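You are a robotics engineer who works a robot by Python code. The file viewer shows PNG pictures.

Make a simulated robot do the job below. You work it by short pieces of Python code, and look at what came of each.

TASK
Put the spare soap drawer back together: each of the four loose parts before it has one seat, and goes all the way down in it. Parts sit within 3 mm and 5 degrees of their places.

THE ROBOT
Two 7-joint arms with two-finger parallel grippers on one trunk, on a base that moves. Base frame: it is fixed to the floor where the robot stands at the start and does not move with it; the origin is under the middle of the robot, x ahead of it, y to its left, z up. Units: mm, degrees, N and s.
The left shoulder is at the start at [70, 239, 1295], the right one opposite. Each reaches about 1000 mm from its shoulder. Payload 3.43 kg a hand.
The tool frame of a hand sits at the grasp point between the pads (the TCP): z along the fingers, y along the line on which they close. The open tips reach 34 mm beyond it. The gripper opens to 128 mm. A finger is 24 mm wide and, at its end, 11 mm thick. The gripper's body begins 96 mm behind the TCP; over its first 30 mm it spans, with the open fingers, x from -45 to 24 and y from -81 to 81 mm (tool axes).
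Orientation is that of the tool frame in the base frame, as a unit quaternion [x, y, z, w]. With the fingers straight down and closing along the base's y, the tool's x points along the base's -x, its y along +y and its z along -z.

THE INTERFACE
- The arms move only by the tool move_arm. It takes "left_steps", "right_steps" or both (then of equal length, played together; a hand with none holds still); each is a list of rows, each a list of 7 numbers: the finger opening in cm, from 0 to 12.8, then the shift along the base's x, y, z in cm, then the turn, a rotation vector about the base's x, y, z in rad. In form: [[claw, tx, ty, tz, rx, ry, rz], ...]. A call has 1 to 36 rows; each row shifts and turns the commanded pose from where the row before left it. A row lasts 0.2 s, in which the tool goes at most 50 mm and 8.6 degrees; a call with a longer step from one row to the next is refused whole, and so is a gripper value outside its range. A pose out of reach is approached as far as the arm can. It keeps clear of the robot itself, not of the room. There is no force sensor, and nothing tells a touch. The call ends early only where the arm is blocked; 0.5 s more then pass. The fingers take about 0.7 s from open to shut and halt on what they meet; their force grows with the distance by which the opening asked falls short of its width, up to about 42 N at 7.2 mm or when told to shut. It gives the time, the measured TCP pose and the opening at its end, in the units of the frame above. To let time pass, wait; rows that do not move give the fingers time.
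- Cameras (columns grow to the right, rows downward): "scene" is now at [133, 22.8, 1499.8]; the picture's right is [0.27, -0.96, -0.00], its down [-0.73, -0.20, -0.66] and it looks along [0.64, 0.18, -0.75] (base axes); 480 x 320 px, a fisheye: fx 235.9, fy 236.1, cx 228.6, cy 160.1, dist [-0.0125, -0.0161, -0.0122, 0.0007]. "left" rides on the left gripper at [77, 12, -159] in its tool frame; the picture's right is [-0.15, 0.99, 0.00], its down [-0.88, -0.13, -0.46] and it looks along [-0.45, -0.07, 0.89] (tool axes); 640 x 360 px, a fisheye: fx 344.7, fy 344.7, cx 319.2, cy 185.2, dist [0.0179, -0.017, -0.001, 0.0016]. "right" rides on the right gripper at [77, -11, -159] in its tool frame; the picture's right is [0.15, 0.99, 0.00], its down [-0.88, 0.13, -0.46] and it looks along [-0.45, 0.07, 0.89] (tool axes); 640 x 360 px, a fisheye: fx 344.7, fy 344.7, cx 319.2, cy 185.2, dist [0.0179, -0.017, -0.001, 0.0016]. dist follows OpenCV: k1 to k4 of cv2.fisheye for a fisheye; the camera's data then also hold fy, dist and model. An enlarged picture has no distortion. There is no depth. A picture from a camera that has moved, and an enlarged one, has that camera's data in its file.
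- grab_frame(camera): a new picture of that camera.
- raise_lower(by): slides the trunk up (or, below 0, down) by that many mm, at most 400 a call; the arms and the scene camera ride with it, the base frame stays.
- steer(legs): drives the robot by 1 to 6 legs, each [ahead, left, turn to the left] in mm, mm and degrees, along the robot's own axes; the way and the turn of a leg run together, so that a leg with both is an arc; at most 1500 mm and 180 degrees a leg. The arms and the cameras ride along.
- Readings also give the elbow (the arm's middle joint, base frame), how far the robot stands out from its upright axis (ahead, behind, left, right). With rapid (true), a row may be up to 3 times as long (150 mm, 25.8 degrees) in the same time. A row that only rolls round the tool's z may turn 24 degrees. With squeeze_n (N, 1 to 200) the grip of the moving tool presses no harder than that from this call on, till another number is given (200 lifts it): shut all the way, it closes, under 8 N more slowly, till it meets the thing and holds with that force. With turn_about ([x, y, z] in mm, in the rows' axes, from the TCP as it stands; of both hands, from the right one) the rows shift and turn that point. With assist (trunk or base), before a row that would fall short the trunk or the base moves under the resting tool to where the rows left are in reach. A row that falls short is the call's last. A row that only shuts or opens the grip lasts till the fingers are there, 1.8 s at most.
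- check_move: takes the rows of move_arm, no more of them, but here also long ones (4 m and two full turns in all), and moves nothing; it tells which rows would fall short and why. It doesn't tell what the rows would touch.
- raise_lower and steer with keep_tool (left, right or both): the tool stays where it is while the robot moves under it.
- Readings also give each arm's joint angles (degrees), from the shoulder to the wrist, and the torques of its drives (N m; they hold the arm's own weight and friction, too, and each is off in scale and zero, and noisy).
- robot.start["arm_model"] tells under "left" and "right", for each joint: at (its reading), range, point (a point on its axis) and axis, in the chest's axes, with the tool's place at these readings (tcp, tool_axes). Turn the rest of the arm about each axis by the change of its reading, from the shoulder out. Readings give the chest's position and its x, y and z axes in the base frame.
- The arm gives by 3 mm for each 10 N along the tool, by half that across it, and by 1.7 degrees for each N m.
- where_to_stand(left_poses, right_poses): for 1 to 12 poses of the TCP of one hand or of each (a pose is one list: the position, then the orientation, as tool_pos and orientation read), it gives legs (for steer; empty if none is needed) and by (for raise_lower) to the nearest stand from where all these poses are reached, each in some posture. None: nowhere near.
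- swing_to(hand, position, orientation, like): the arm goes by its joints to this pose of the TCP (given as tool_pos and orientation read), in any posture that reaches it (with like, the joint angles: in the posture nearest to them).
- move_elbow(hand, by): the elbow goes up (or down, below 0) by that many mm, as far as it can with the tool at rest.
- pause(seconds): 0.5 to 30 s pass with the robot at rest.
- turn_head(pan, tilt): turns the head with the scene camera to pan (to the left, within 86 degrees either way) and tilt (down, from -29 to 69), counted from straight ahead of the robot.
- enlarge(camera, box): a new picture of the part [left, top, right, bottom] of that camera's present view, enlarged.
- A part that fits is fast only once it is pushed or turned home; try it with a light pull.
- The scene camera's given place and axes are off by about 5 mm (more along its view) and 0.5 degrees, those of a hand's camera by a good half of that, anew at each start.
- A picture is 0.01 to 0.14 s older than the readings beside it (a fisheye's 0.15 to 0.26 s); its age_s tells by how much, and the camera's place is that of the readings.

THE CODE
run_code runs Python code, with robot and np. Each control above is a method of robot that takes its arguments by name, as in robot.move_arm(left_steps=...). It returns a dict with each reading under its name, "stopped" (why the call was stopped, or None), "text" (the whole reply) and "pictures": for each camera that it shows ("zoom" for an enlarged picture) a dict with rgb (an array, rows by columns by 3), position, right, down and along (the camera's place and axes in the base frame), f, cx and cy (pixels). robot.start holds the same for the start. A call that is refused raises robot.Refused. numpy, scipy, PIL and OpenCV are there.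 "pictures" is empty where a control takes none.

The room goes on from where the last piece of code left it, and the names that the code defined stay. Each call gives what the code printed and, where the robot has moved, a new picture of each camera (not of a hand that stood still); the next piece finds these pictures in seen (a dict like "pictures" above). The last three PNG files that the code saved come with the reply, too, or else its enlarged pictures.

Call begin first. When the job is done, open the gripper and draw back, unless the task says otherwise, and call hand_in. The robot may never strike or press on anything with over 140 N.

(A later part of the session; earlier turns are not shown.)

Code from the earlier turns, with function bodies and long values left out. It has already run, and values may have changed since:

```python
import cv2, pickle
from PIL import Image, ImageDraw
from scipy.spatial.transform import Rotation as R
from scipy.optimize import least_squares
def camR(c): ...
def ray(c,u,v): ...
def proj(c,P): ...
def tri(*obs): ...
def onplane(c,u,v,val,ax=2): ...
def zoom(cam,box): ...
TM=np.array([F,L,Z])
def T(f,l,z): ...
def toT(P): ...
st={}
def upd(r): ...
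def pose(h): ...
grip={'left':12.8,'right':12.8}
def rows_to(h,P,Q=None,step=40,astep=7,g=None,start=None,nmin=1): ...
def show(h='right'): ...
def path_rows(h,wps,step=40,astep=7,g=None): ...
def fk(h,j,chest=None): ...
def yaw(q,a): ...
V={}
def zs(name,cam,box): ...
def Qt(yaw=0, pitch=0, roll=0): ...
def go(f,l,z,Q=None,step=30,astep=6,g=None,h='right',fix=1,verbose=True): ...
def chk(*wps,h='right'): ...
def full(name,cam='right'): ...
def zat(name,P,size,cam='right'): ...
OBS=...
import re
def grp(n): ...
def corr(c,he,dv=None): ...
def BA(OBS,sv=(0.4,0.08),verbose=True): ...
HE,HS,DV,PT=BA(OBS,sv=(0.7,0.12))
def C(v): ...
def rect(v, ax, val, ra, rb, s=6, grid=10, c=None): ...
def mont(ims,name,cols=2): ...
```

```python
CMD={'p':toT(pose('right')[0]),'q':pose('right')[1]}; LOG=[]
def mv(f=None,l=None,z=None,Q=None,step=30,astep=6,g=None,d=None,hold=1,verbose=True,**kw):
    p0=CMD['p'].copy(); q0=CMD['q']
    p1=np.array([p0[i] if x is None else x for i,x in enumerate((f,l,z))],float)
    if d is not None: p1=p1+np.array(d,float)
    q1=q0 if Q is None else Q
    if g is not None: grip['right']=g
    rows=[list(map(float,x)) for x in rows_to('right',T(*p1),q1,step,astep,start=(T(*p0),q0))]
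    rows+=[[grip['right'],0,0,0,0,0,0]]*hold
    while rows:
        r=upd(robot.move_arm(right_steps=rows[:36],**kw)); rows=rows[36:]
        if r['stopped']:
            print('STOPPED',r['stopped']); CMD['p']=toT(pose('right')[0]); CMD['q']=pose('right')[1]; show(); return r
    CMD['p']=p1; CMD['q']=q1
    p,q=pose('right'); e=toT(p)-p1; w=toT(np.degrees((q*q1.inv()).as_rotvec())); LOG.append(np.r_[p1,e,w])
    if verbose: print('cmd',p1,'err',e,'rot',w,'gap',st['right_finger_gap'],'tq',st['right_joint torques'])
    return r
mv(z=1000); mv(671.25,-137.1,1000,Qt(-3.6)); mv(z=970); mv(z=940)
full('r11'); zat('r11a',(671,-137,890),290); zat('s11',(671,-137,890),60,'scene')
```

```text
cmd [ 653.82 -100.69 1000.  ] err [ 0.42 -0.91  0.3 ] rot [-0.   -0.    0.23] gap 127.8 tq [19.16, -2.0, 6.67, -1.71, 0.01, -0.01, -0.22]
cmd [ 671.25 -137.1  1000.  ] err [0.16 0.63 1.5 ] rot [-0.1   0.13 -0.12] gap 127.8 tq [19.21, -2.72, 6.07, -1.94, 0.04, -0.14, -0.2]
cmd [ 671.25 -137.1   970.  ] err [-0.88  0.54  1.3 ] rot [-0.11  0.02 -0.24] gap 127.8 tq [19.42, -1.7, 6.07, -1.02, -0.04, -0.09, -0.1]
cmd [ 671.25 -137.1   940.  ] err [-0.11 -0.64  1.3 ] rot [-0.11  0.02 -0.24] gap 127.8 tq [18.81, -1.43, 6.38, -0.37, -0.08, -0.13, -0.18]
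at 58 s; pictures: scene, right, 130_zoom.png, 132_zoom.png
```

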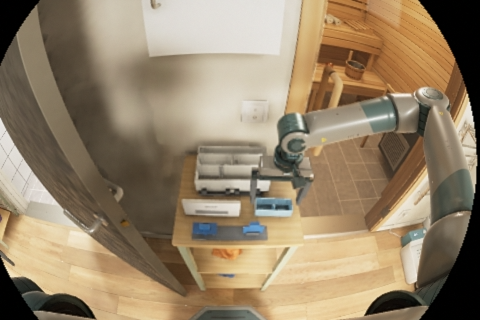

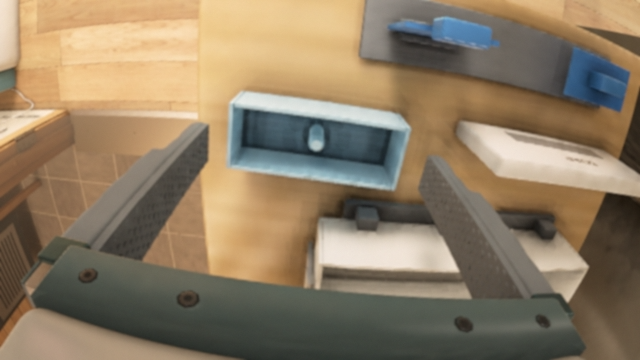

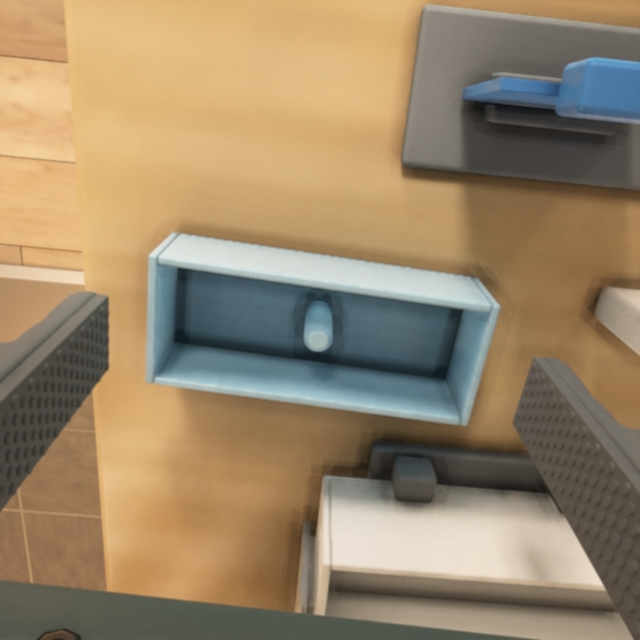

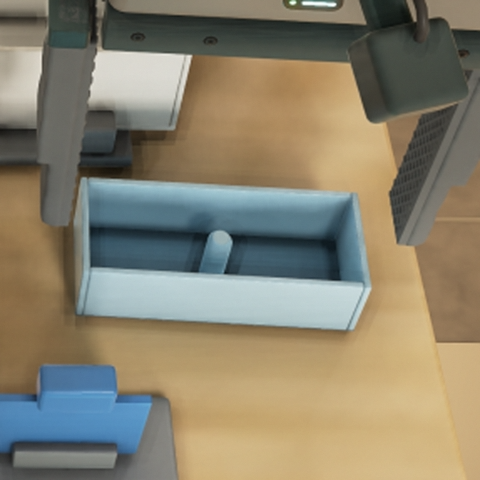

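```python
for v in V:
    if v[0]=='s': print(v,toT(V[v]['position']),np.round(V[v]['along'],4).tolist())
add=dict(r11a=dict(cup_nr=(149,255),cup_fr=(146,381),cup_nl=(500,307),cup_fl=(468,426),pin=(318,340),cupb_nl=(477,277),A=(319,564)),
 s11=dict(cup_fl=(80,178),cup_fr=(358,193),cup_nr=(371,287),cup_nl=(82,266),cupb_nl=(76,315),pin=(220,238)),
 s7=dict(div_nl=(160,238),div_nr=(322,239),div_fl=(161,232),div_fr=(323,233),cup_fl=(248,7),cup_nl=(250,99),cupb_nl=(245,149),pin=(394,70)),
 s8=dict(cap_fl=(185,212),cap_fr=(373,213),cap_nl=(175,305),cap_nr=(371,307)),
 s6=dict(C=(54,315),A=(455,320),B=(431,145),xn=(251,238),xf=(251,183)))
for v,dd in add.items():
    for n,p in dd.items(): OBS[n][v]=p
HE,HS,DV,PT=BA(OBS,sv=(0.7,0.12))
for n,p in PT.items(): print(n,p)
c=corr(V['r11a'],HE); p,q=V['r11a']['tool']
def toolray(c,u,v,tool):
    p,q=tool; o,d=ray(c,u,v); return q.inv().apply(o-p),q.inv().apply(d)
for u,v,y in ((107,297,-64),(108,372,-64),(534,359,64),(513,421,64)):
    o,d=toolray(c,u,v,(p,q)); print(o,o+d*(y-o[1])/d[1])
```

```text
s1a [ 303.81    4.11 1500.1 ] [0.651, 0.1448, -0.7451]
s2 [ 304.43    4.59 1500.9 ] [0.6508, 0.1444, -0.7454]
s3 [ 304.82    5.01 1495.7 ] [0.6506, 0.1442, -0.7456]
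s6 [ 303.96    3.36 1502.5 ] [0.6509, 0.1451, -0.7452]
s7 [ 304.03    4.16 1501.7 ] [0.6509, 0.1447, -0.7452]
s8 [ 303.96    5.3  1500.2 ] [0.6511, 0.1441, -0.7452]
s11 [ 303.53    3.76 1503.5 ] [0.6511, 0.1449, -0.745]
he [ 0.63 -0.61  0.68 -0.15 -0.06 -0.05] sd [0.69 1.33 2.24 0.15 0.13 0.15] hs [ -4.2    0.75 -10.68   0.3    0.54   0.37]
r1 [ 1.38  0.09 -0.29 -0.07  0.17  0.02]
r10 [ 0.15 -0.69 -0.36  0.03  0.01 -0.02]
r11 [ 0.53  0.04  0.51 -0.01  0.03 -0.01]
r2 [ 0.5  -0.81 -0.74  0.17  0.22  0.02]
r3 [-2.77  0.14 -0.26 -0.   -0.14 -0.17]
r4 [ 0.66  0.77  0.34 -0.05  0.03  0.02]
r5 [-0.4   0.73 -0.36 -0.11 -0.1   0.09]
r6 [-0.32 -0.32  0.07  0.04 -0.04 -0.01]
r7 [-0.44  0.44  0.57 -0.04 -0.06  0.06]
r8 [-0.61 -0.36  0.07  0.06 -0.06 -0.03]
r9 [ 0.16 -0.07  0.48 -0.01  0.01 -0.  ]
rms 1.036577632292832
big ('cup_fl', 'r10a', array([-0.55, -5.56]))
big ('A', 'r11a', array([ 3.91, -0.15]))
big ('cup_fl', 'r4c', array([-0.33, -3.95]))
big ('cupb_nl', 'r4c', array([-5.1 , -1.06]))
big ('cup_nl', 's11', array([1.08, 3.25]))
big ('cup_fl', 's11', array([ 1.34, -2.85]))
big ('cup_nl', 's7', array([1.46, 4.28]))
cup_nr [ 645.26 -193.65  891.22]
cup_fr [ 690.4  -196.63  890.81]
cup_nl [652.64 -77.8  892.76]
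cup_fl [697.6  -80.72 892.81]
pin [ 671.35 -137.17  886.52]
cupb_nl [652.69 -78.15 855.72]
cupb_fl [697.91 -80.54 857.32]
div_nr [586.8  -95.89 911.4 ]
div_fr [589.75 -95.76 911.24]
div_nl [587.55 -38.35 911.2 ]
div_fl [590.43 -38.25 910.61]
divb_fl [592.89 -38.61 859.52]
divb_fr [592.83 -95.75 862.2 ]
cap_nr [574.65  37.8  887.87]
cap_fr [610.91  37.68 887.87]
cap_nl [575.43 108.56 887.25]
cap_fl [611.87 108.26 887.52]
A [ 742.65 -129.28  920.25]
B [ 893.01 -131.16  919.91]
C [744.38 110.31 922.19]
xn [808.96  -8.28 920.18]
xf [855.91  -8.21 919.54]
II [775.3  -48.8  865.33]
w1r [ 805.38 -127.59  918.75]
w2r [ 856.06 -127.73  919.11]
tg_n [ 770.3  -136.74  912.52]
[  79.26   -9.49 -158.18] [ 15.07 -64.    24.32]
[  79.26   -9.49 -158.18] [ -9.32 -64.    25.1 ]
[  79.26   -9.49 -158.18] [15.58 64.   22.37]
[  79.26   -9.49 -158.18] [-6.18 64.   23.09]
at 58 s; pictures: none, as the robot has not moved
```

```python
for a,b in (((107,297),(398,243)),((534,359),(69,225)),((88,292),(413,246)),((551,357),(43,222))):
    P,e=tri((C('r11a'),*a),(C('s11'),*b)); print(toT(P),e,q.inv().apply(P-p))
zs('s11b','scene',[280,175,315,210]); zs('r11b','right',[140,100,240,200]); zs('r11c','right',[400,135,500,235])
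```

```text
[ 653.98 -201.89  910.98] [0.06, 0.06] [ 12.82 -65.09  30.45]
[661.32 -70.72 913.53] [0.63, 0.63] [14.27 66.27 27.64]
[ 653.29 -207.94  909.81] [0.12, 0.12] [ 13.1  -71.17  31.63]
[664.68 -61.8  906.8 ] [1.35, 1.35] [11.52 75.41 34.35]
at 58 s; pictures: 134_zoom.png, 135_zoom.png, 136_zoom.png
```

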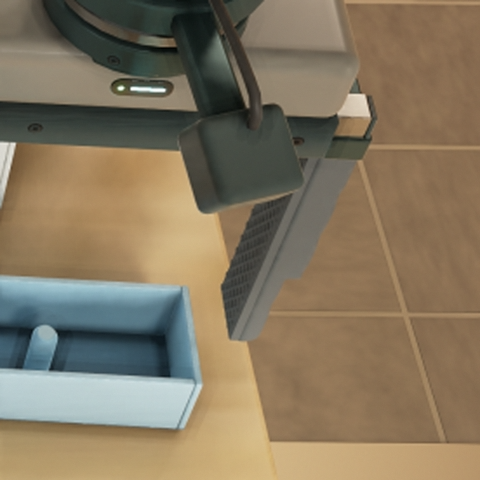

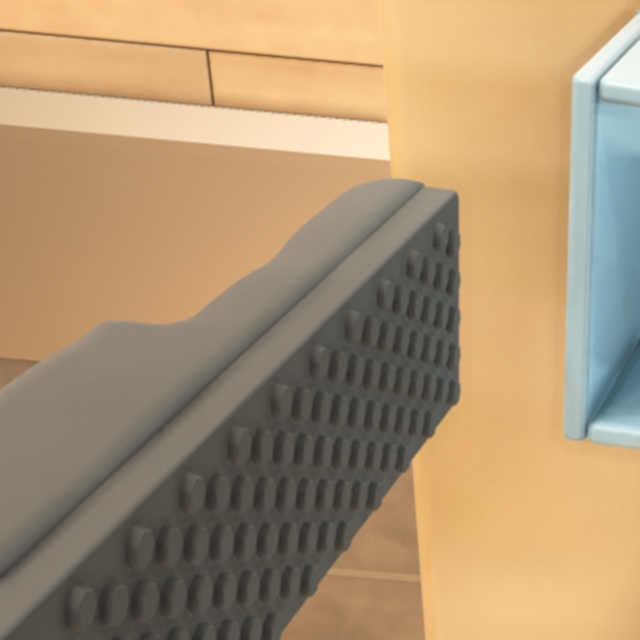

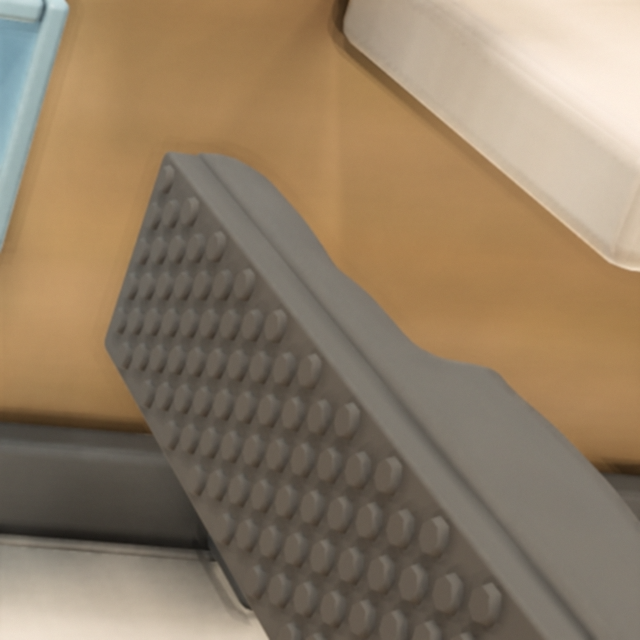

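```python
mv(672,-137.1,914.3,step=10)
full('r12'); zat('r12a',(671,-137,890),290); zat('s12',(671,-137,890),60,'scene')
r=upd(robot.move_arm(right_steps=[[0,0,0,0,0,0,0]]*2,squeeze_n=18)); grip['right']=0; print(st['right_finger_gap'])
mv(hold=3)
full('r13'); zat('r13a',(671,-137,890),290); zat('s13',(671,-137,890),60,'scene')
```

```text
cmd [ 672.  -137.1  914.3] err [0.88 0.31 1.2 ] rot [-0.1   0.13 -0.24] gap 127.8 tq [19.03, -2.17, 6.03, -0.54, -0.04, -0.17, -0.05]
114.9
cmd [ 672.  -137.1  914.3] err [0.6  0.47 1.5 ] rot [-0.24 -0.08 -0.12] gap 114.9 tq [18.76, -1.13, 5.23, -0.47, 0.02, 0.01, -0.18]
at 61 s; pictures: scene, right, 142_zoom.png, 147_zoom.png, 149_zoom.png
```

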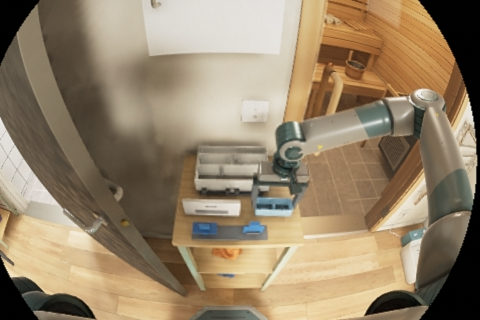

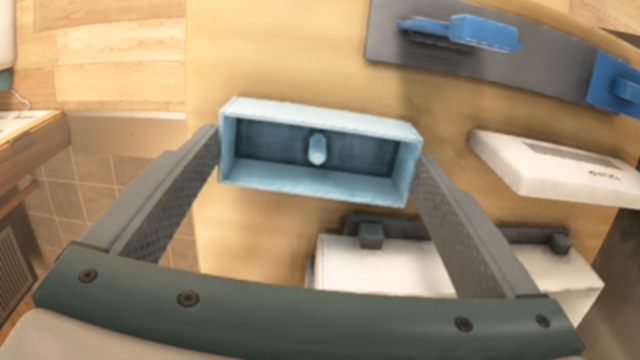

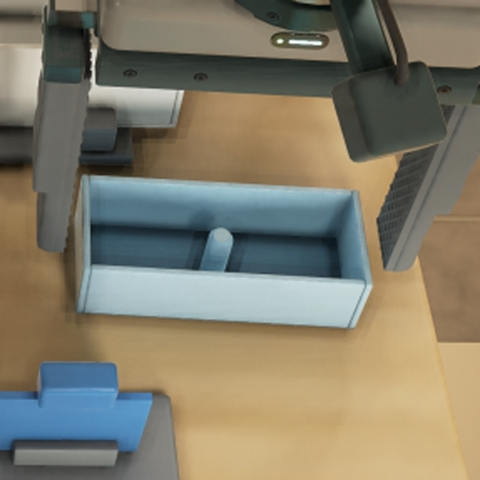

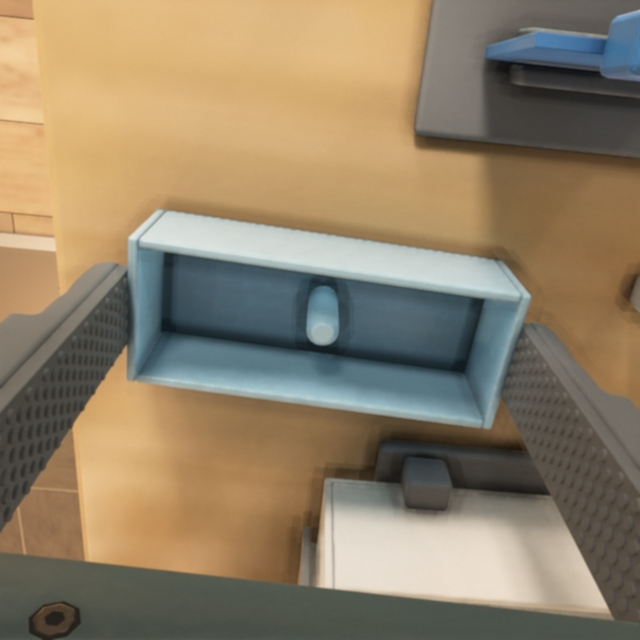

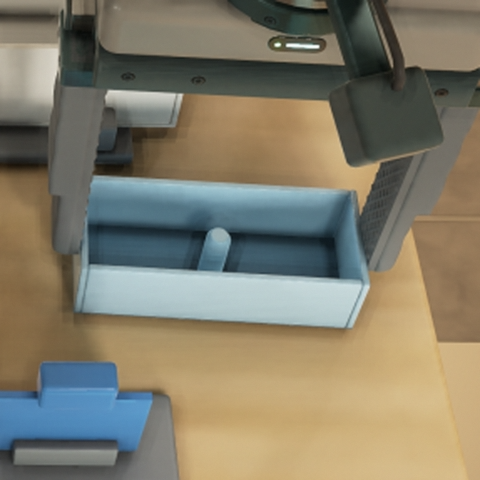

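```python
mv(z=930,step=8); mv(z=990,step=20)
mv(700,-110,990,Qt(-0.7),step=20)
full('r14'); zs('r14a','right',[200,70,440,260]); zat('s14',(700,-110,950),60,'scene')
```

```text
cmd [ 672.  -137.1  930. ] err [ 1.58 -1.17  1.1 ] rot [-0.34  0.05 -0.12] gap 114.9 tq [19.65, -1.79, 6.58, -0.69, 0.02, 0.02, -0.22]
cmd [ 672.  -137.1  990. ] err [0.23 0.66 0.4 ] rot [-0.34  0.05 -0.12] gap 114.9 tq [19.28, -2.88, 6.59, -1.73, -0.01, -0.01, -0.24]
cmd [ 700. -110.  990.] err [ 0.45 -0.28  3.  ] rot [ 0.08 -0.35  0.19] gap 114.9 tq [19.52, -1.94, 6.57, -1.94, -0.1, -0.17, -0.1]
at 64 s; pictures: scene, right, 155_zoom.png, 157_zoom.png
```

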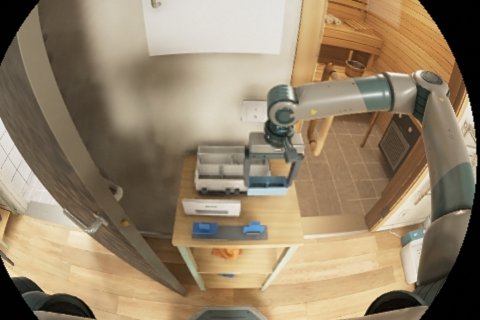

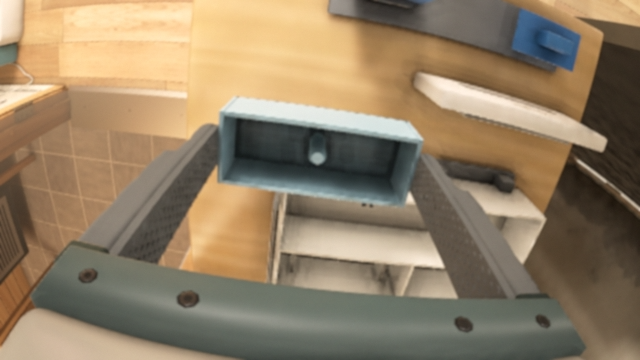

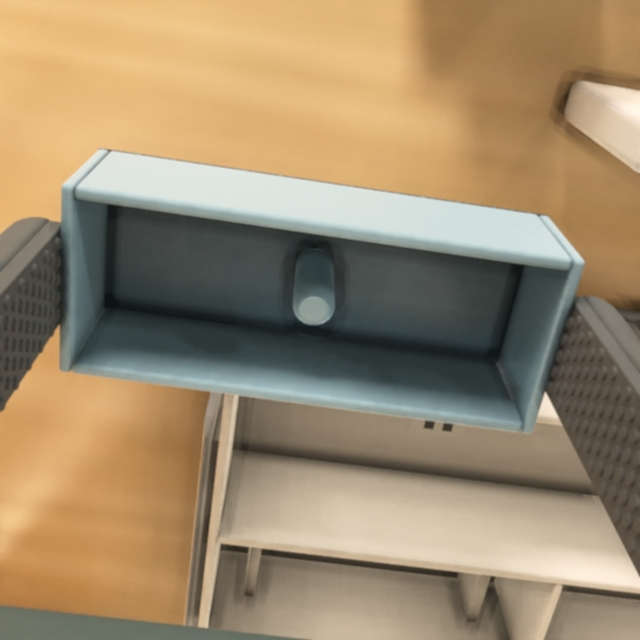

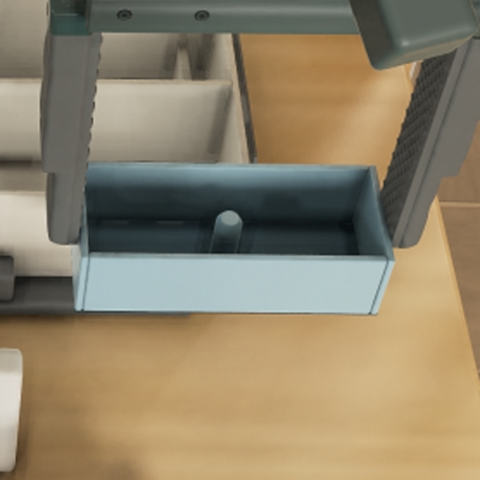

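```python
mv(780,-69,988,step=20); mv(831.5,-69,986,step=12)
full('r15'); zs('r15a','right',[200,70,440,260]); zs('r15b','right',[195,60,302,167]); zs('r15c','right',[345,80,452,187]); zat('s15',(831,-69,925),53,'scene')
```

```text
cmd [780. -69. 988.] err [ 0.55 -0.15  2.4 ] rot [ 0.08 -0.35  0.08] gap 114.9 tq [22.79, -2.18, 7.31, -2.67, -0.02, -0.11, -0.17]
cmd [831.5 -69.  986. ] err [0.8  0.82 0.2 ] rot [ 0.09 -0.24  0.08] gap 114.9 tq [23.51, -1.55, 6.71, -2.28, -0.05, -0.16, -0.05]
at 67 s; pictures: scene, right, 163_zoom.png, 164_zoom.png, 166_zoom.png
```

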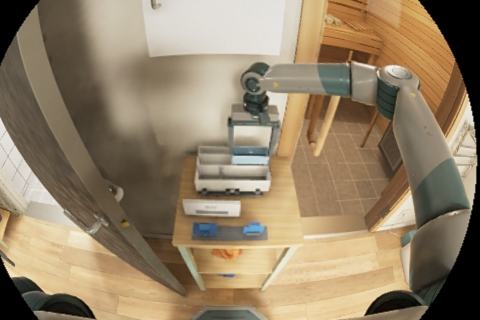

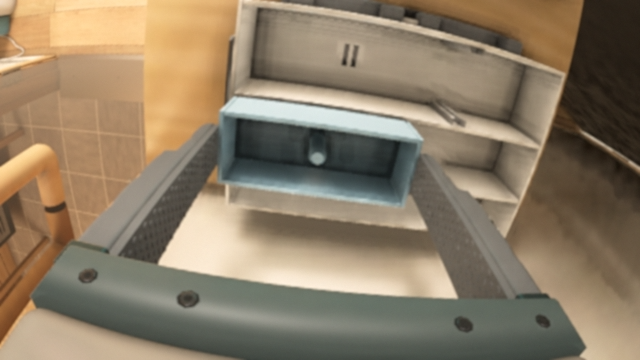

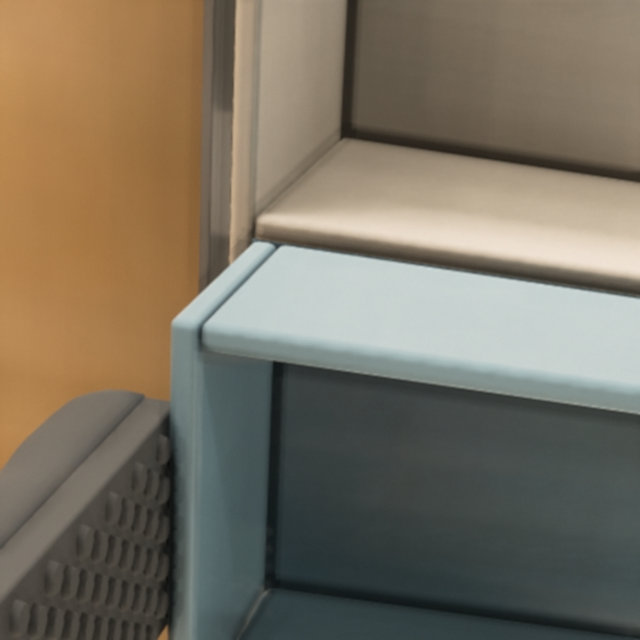

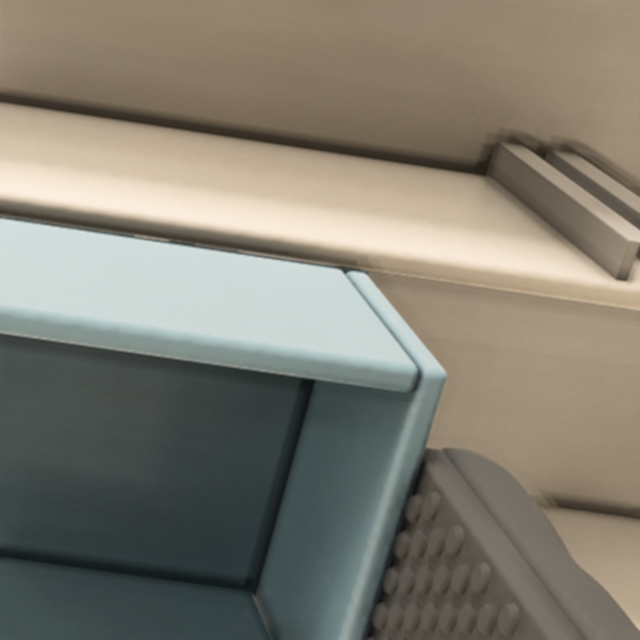

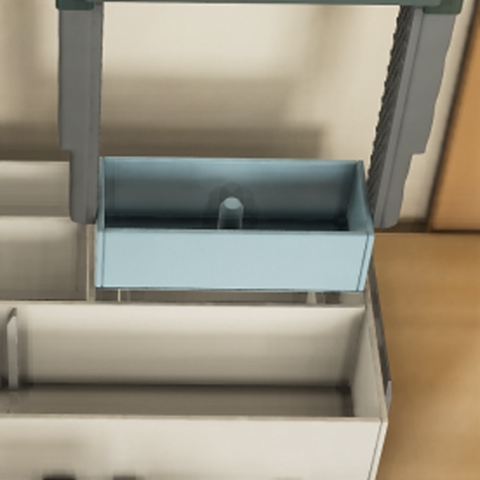

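```python
def t2(*obs):
    P,e=tri(*[(C(v),u,w) for v,u,w in obs]); return toT(P),e
def op(v,u,w,val,ax=2):
    o,d=ray(C(v),u,w); o=toT(o); d=toT(d); return o+d*(val-o[ax])/d[ax]
print('cup b nr',t2(('r15b',252,240),('s15',363,292)))
print('cup b nl',t2(('r15c',365,271),('s15',95,289)))
print('cup t nr',t2(('r15b',172,322),('s15',375,233)))
print('cup t nl',t2(('r15c',447,375),('s15',95,230)))
print('w1r',t2(('r15b',256,220),('s15',365,307)))
print('xn',t2(('r15c',368,266),('s15',91,303)))
mont([rect('r15a',2,920.3,(5,-145),(835,790),s=7,grid=5),rect('r15a',2,928.3,(5,-145),(835,790),s=7,grid=5),rect('s15',2,920.3,(5,-145),(835,790),s=7,grid=5),rect('s15',2,928.3,(5,-145),(835,790),s=7,grid=5)],'a1.png',1)
```

```text
cup b nr (array([ 807.86, -126.48,  926.42]), [0.75, 0.75])
cup b nl (array([809.99,  -9.74, 925.19]), [0.44, 0.44])
cup t nr (array([ 807.04, -125.89,  964.79]), [0.2, 0.2])
cup t nl (array([810.3 ,  -9.53, 961.82]), [1.05, 1.05])
w1r (array([ 808.02, -128.53,  916.19]), [0.58, 0.58])
xn (array([811.37,  -7.35, 915.16]), [0.59, 0.59])
at 67 s; pictures: a1.png
```

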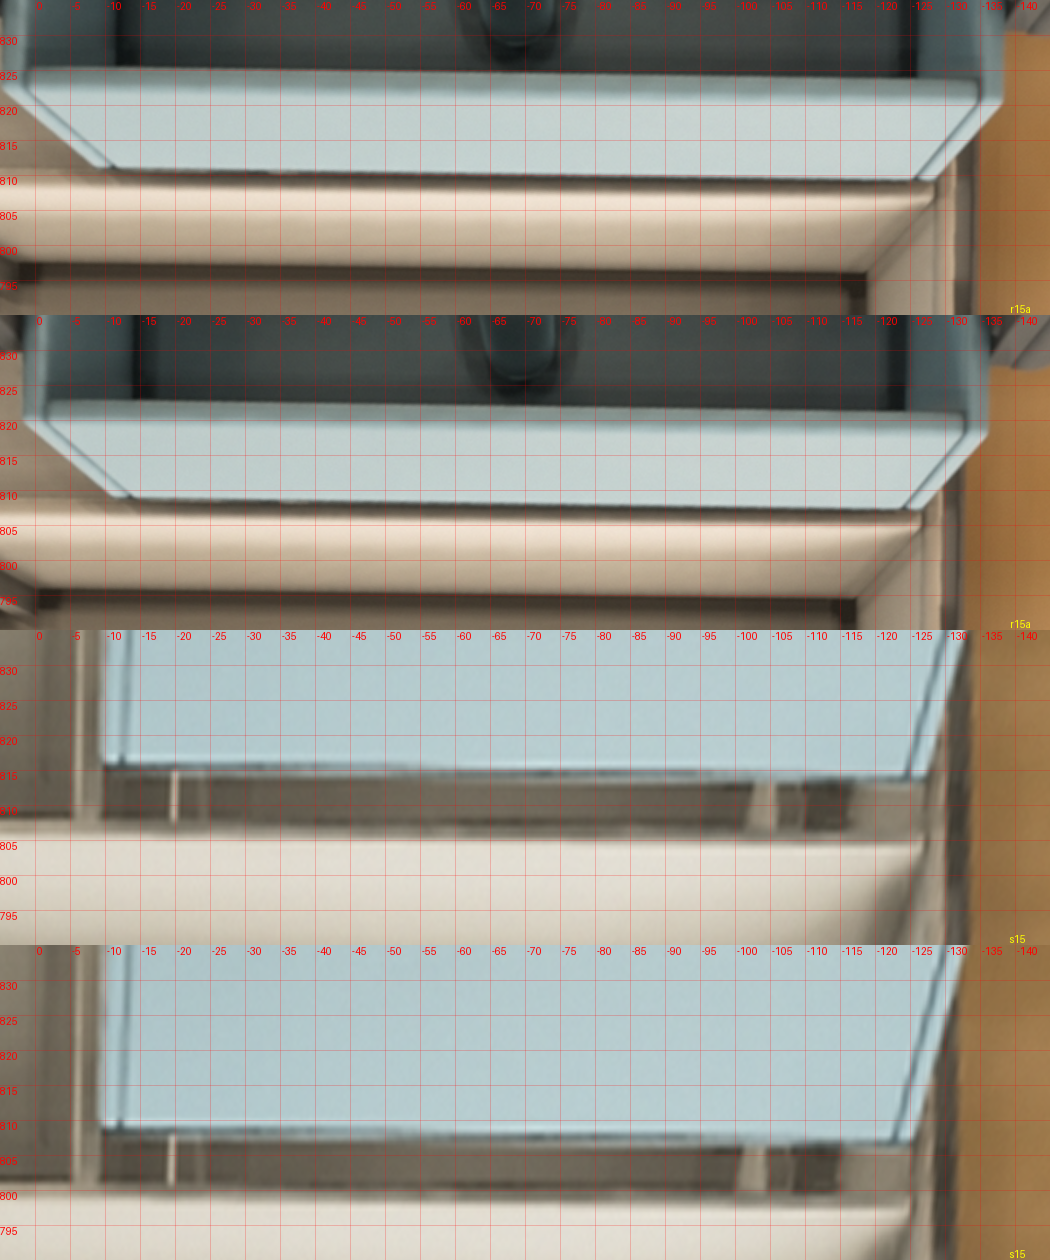

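```python
mv(d=(3.2,-0.9,-6),step=4,hold=2)
full('r16'); zs('r16a','right',[200,70,440,260]); zs('r16b','right',[195,60,302,167]); zs('r16c','right',[345,80,452,187]); zat('s16',(831,-69,925),53,'scene')
mont([rect('r16a',2,920.3,(5,-145),(835,790),s=7,grid=5),rect('r16a',2,924.5,(5,-145),(835,790),s=7,grid=5),rect('s16',2,920.3,(5,-145),(835,790),s=7,grid=5),rect('s16',2,924.5,(5,-145),(835,790),s=7,grid=5)],'a1.png',1)
Image.fromarray(V['r16b']['rgb']).save('a2.png');Image.fromarray(V['r16c']['rgb']).save('a3.png')
```

```text
cmd [834.7 -69.9 980. ] err [1.22 0.94 2.9 ] rot [ 0.08 -0.35  0.08] gap 114.9 tq [23.47, -0.94, 6.28, -2.31, -0.06, -0.22, -0.11]
at 68 s; pictures: scene, right, a1.png, a2.png, a3.png
```

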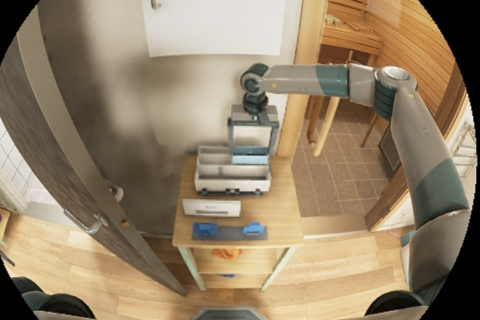

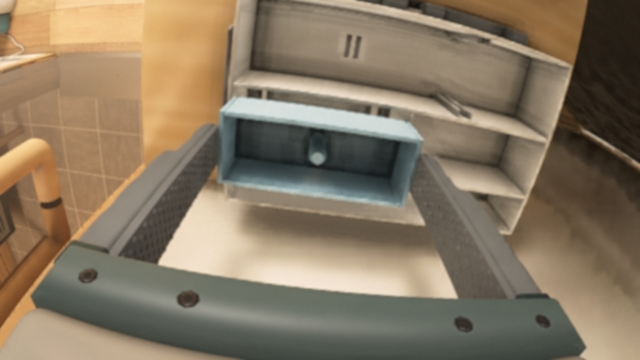

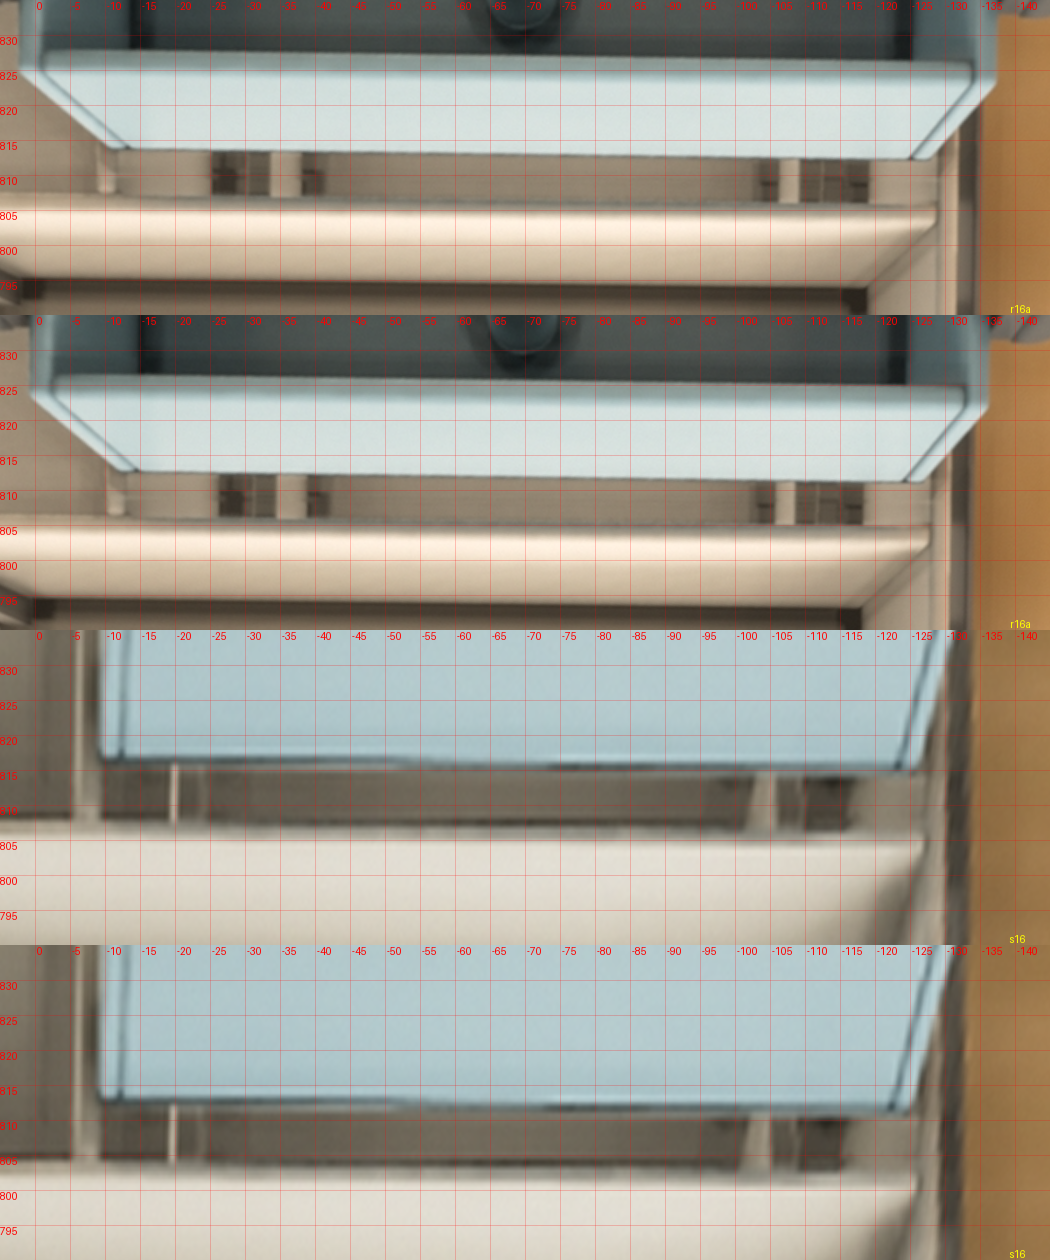

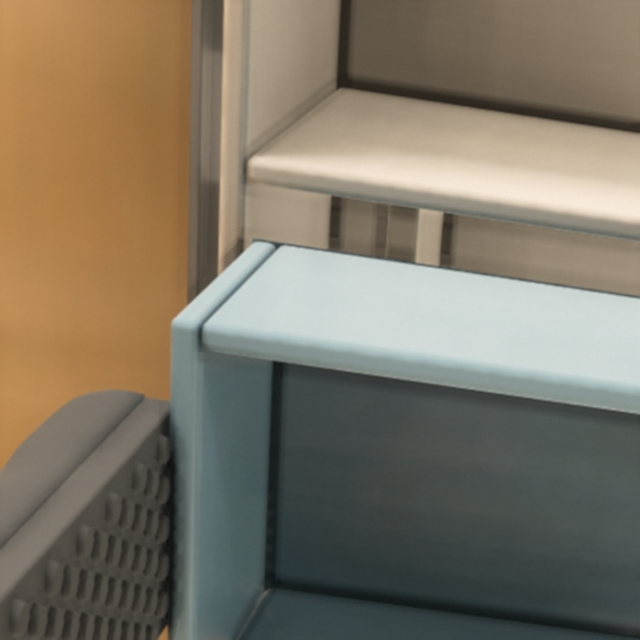

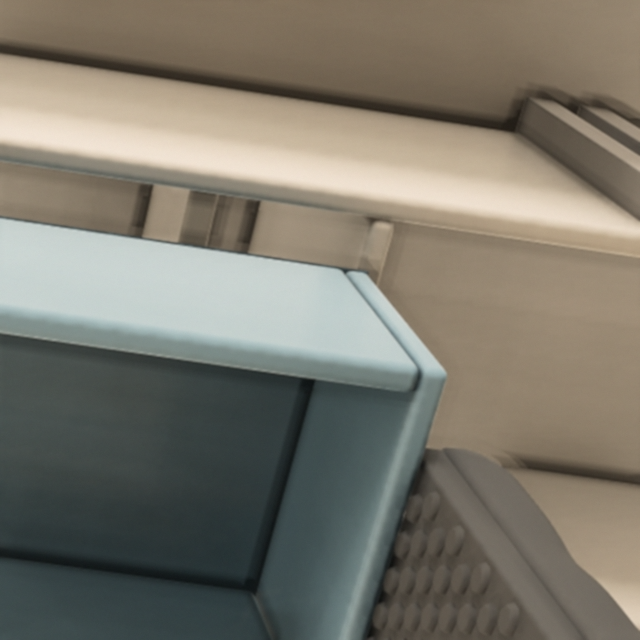

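```python
print(V['r15']['age_s'],V['r16']['age_s'],V['r15a']['age_s'])
upd(robot.pause(seconds=1.5)); print(toT(pose('right')[0]),st['right_joint angles'],st['chest position'])
full('r17'); zs('r17a','right',[200,70,440,260]); zat('s17',(831,-69,925),53,'scene')
mont([rect('r16a',2,920.3,(5,-145),(835,790),s=7,grid=5),rect('r17a',2,920.3,(5,-145),(835,790),s=7,grid=5),rect('s16',2,920.3,(5,-145),(835,790),s=7,grid=5),rect('s17',2,920.3,(5,-145),(835,790),s=7,grid=5)],'a1.png',1)
for v in ('s15','s16','s17'): print(toT(V[v]['position']))
```

```text
0.232 0.219 0.232
[835.9  -69.05 982.9 ] [93.5, 18.9, -108.6, 83.2, -84.9, 73.0, -115.8] [168.5, 39.2, 1297.5]
[ 304.8     4.41 1504.6 ]
[ 304.19    4.44 1504.7 ]
[ 304.29    4.41 1504.6 ]
at 70 s; pictures: scene, a1.png
```

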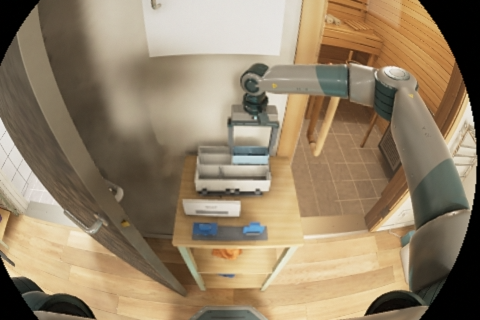

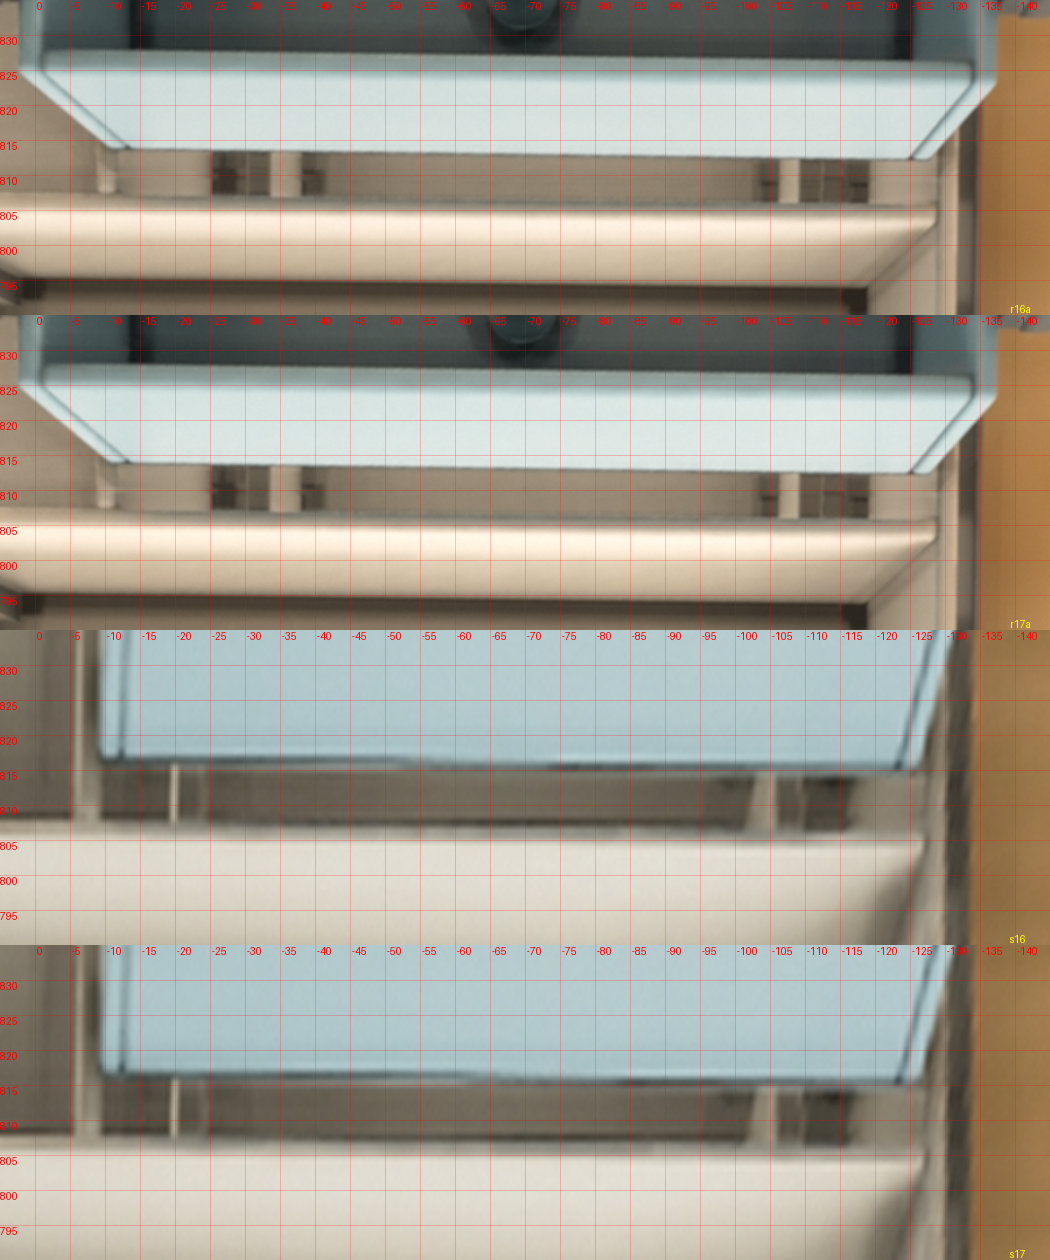

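```python
def settle(t=0.8): upd(robot.pause(seconds=t))
mv(d=(-4.8,-1.0,-1),step=3,hold=1); settle()
full('r18'); zs('r18a','right',[200,70,440,260]); zs('r18b','right',[195,60,302,167]); zs('r18c','right',[345,80,452,187]); zat('s18',(831,-69,925),53,'scene')
mont([rect('r18a',2,920.3,(5,-145),(835,790),s=7,grid=5),rect('s18',2,920.3,(5,-145),(835,790),s=7,grid=5)],'a1.png',1)
Image.fromarray(V['r18b']['rgb']).save('a2.png');Image.fromarray(V['r18c']['rgb']).save('a3.png')
```

```text
cmd [829.9 -70.9 979. ] err [ 0.36 -0.12  1.4 ] rot [ 0.08 -0.35  0.08] gap 114.9 tq [24.14, -1.89, 6.82, -2.68, -0.01, 0.0, -0.25]
at 71 s; pictures: scene, right, a1.png, a2.png, a3.png
```

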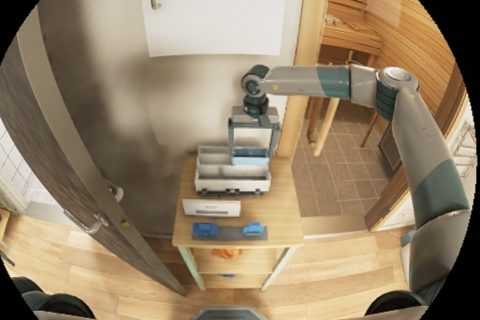

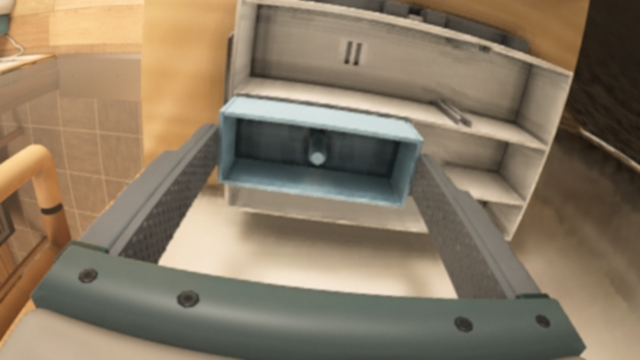

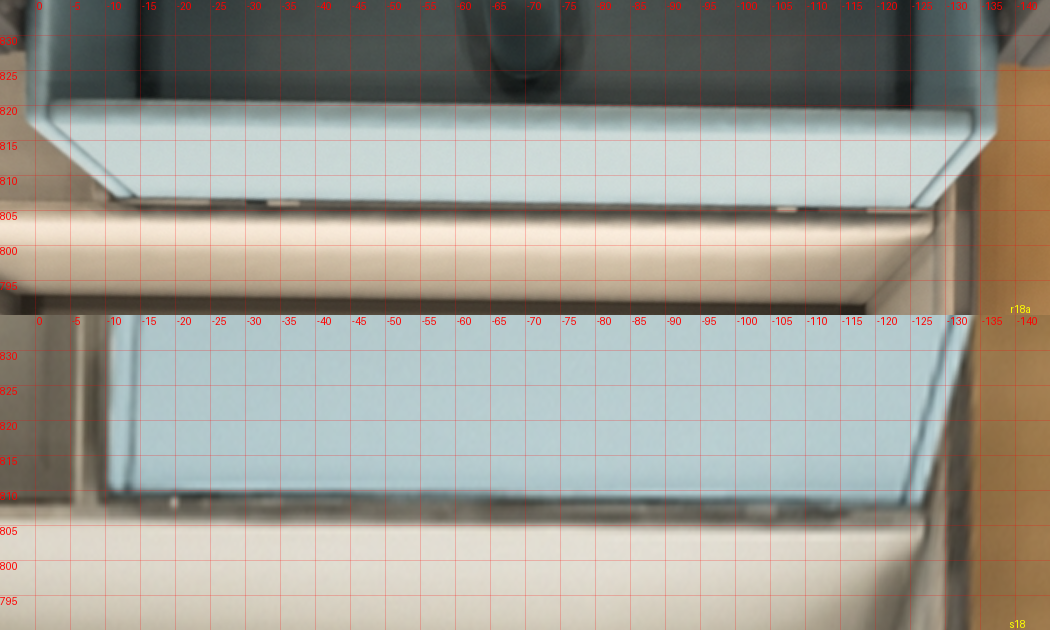

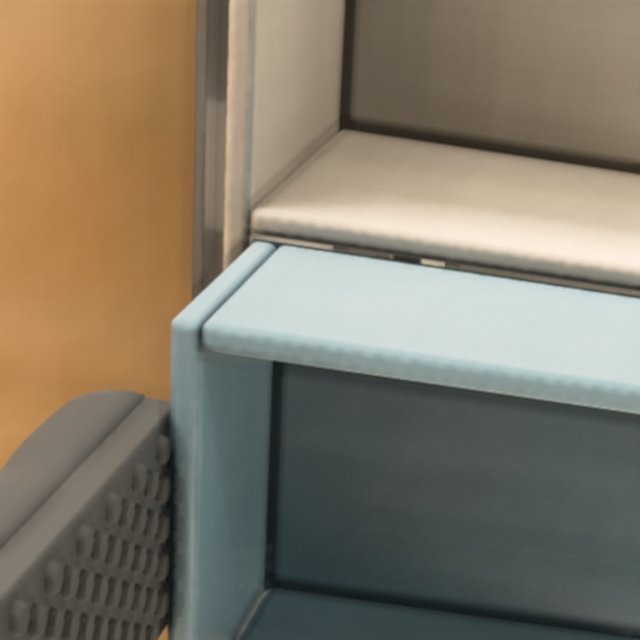

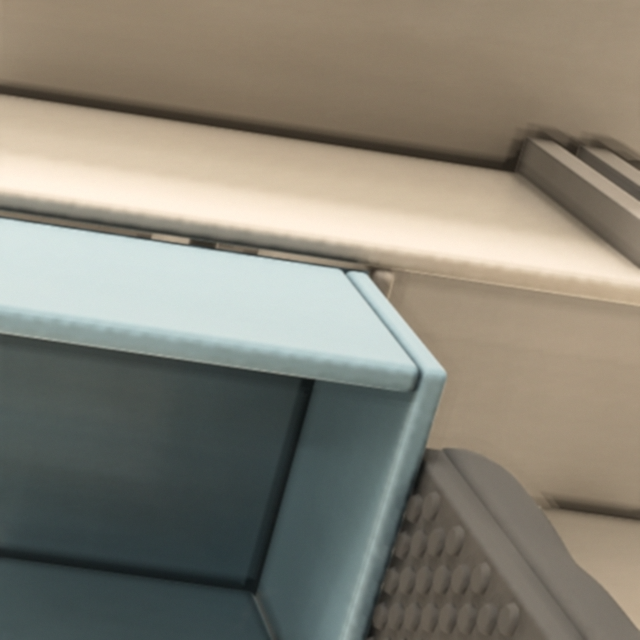

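```python
mv(d=(0.5,0,0),hold=1); mv(d=(0,0,-6),step=1.5,hold=1); settle()
full('r19'); zs('r19a','right',[200,70,440,260]); zat('s19',(831,-69,925),53,'scene')
```

```text
cmd [830.4 -70.9 979. ] err [-0.1   0.08  1.6 ] rot [ 0.08 -0.35  0.08] gap 114.9 tq [23.54, -1.49, 7.04, -2.48, 0.01, -0.11, -0.16]
cmd [830.4 -70.9 973. ] err [-0.62 -0.42  0.9 ] rot [ 0.08 -0.35  0.08] gap 114.9 tq [23.4, -1.58, 6.7, -2.63, -0.11, 0.0, -0.1]
at 74 s; pictures: scene, right, 195_zoom.png, 197_zoom.png
```

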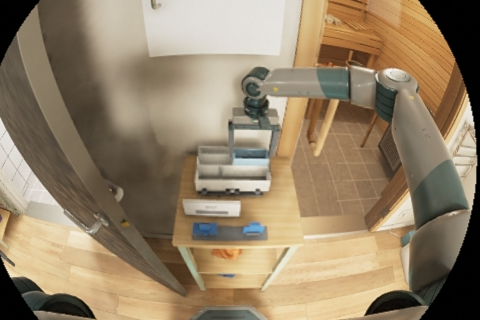

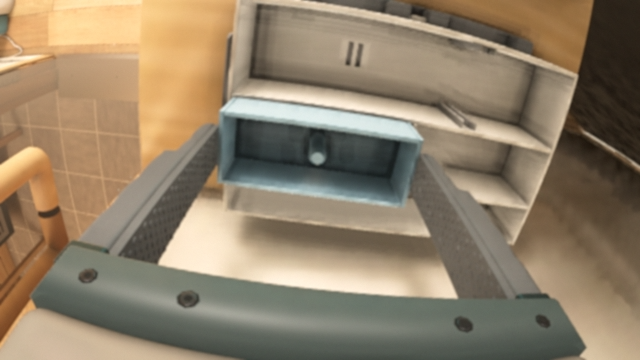

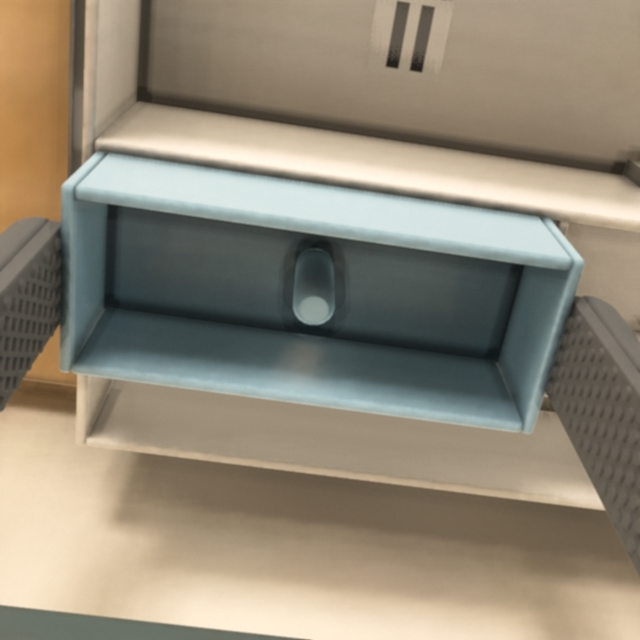

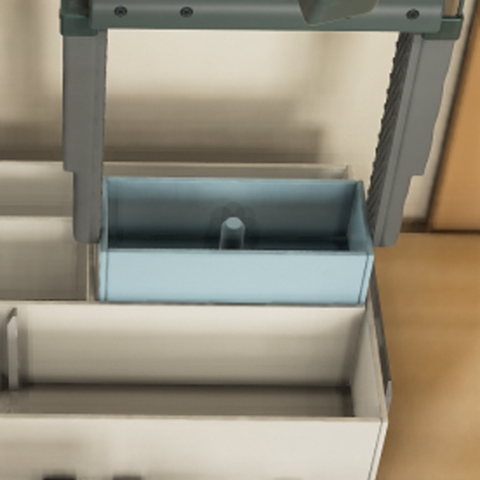

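```python
mv(d=(0.3,0,-17),step=2.5,hold=1); settle()
full('r20'); zs('r20a','right',[200,70,440,260]); zat('s20',(831,-69,925),53,'scene')
```

```text
cmd [830.7 -70.9 956. ] err [0.77 1.26 0.9 ] rot [ 0.08 -0.35  0.08] gap 114.9 tq [23.53, -1.82, 6.65, -2.7, -0.07, -0.14, -0.15]
at 76 s; pictures: scene, right, 202_zoom.png, 204_zoom.png
```

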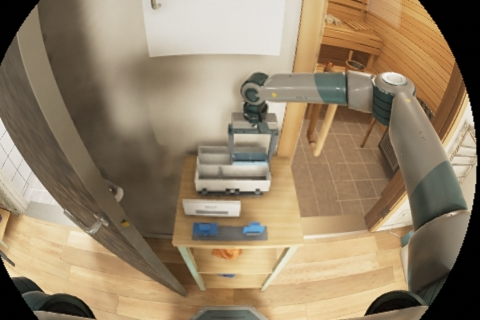

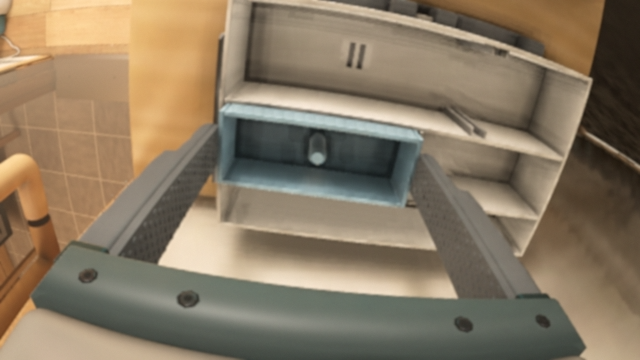

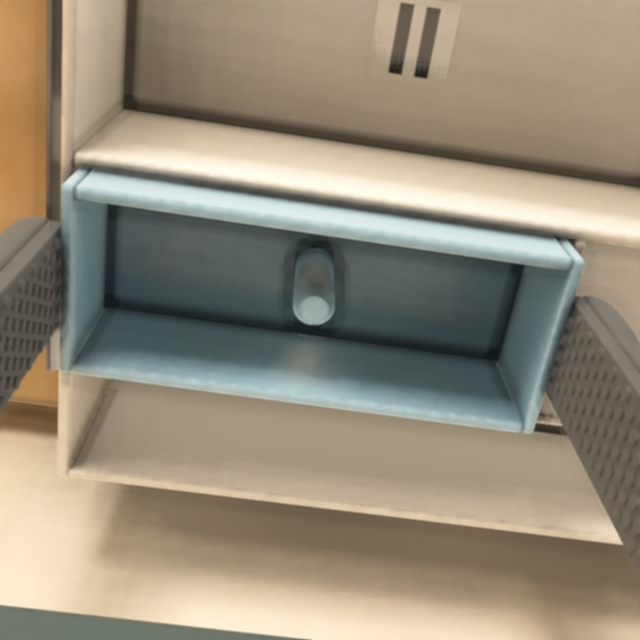

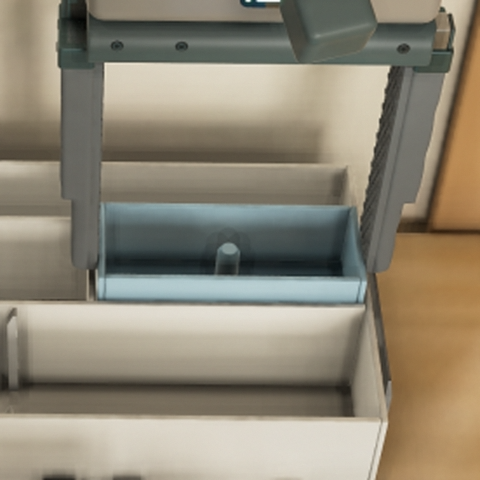

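```python
def jac(h='right'):
    j=np.array(st[h+'_joint angles'],float); _,p0,R0_=fk(h,j); J=np.zeros((6,7))
    for i in range(7):
        jj=j.copy(); jj[i]+=0.01; _,p1,R1_=fk(h,jj)
        J[:3,i]=toT(p1-p0)/1000/np.radians(0.01); J[3:,i]=toT(R.from_matrix(R1_@R0_.T).as_rotvec())/np.radians(0.01)
    return J
def tq(): return np.array(st['right_joint torques'],float)
def force(t0):
    J=jac()[:3]; w=np.array([.35,.4,.3,.25,.1,.1,.1])
    return -np.linalg.lstsq(J.T/w[:,None],(tq()-t0)/w,rcond=None)[0]   # force on the tool, T frame
def tqavg(n=3):
    a=[]
    for i in range(n): settle(0.5); a.append(tq())
    return np.mean(a,0)
def probe(t0,dz,n,fmax):
    for i in range(n):
        mv(d=(0,0,-dz),hold=2,verbose=False); Fv=force(t0)
        print('cmd z %.1f'%CMD['p'][2],'read',toT(pose('right')[0]),'F',Fv,'gap',st['right_finger_gap'])
        if Fv[2]>fmax: break
t0=tqavg(); probe(t0,1.5,7,7); settle()
full('r21'); zs('r21a','right',[200,70,440,260]); zat('s21',(831,-69,925),53,'scene')
```

```text
cmd z 954.5 read [830.68 -70.49 956.3 ] F [-0.04 -0.35  0.43] gap 114.9
cmd z 953.0 read [831.07 -70.58 956.3 ] F [ 0.18 -0.29  0.36] gap 114.9
cmd z 951.5 read [830.43 -70.23 954.7 ] F [-0.   -0.25  0.2 ] gap 114.9
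cmd z 950.0 read [830.47 -70.04 954.5 ] F [-0.25 -0.02  3.29] gap 114.9
cmd z 948.5 read [830.47 -70.04 954.5 ] F [-0.99 -0.91  7.42] gap 114.9
at 82 s; pictures: scene, right, 216_zoom.png, 218_zoom.png
```

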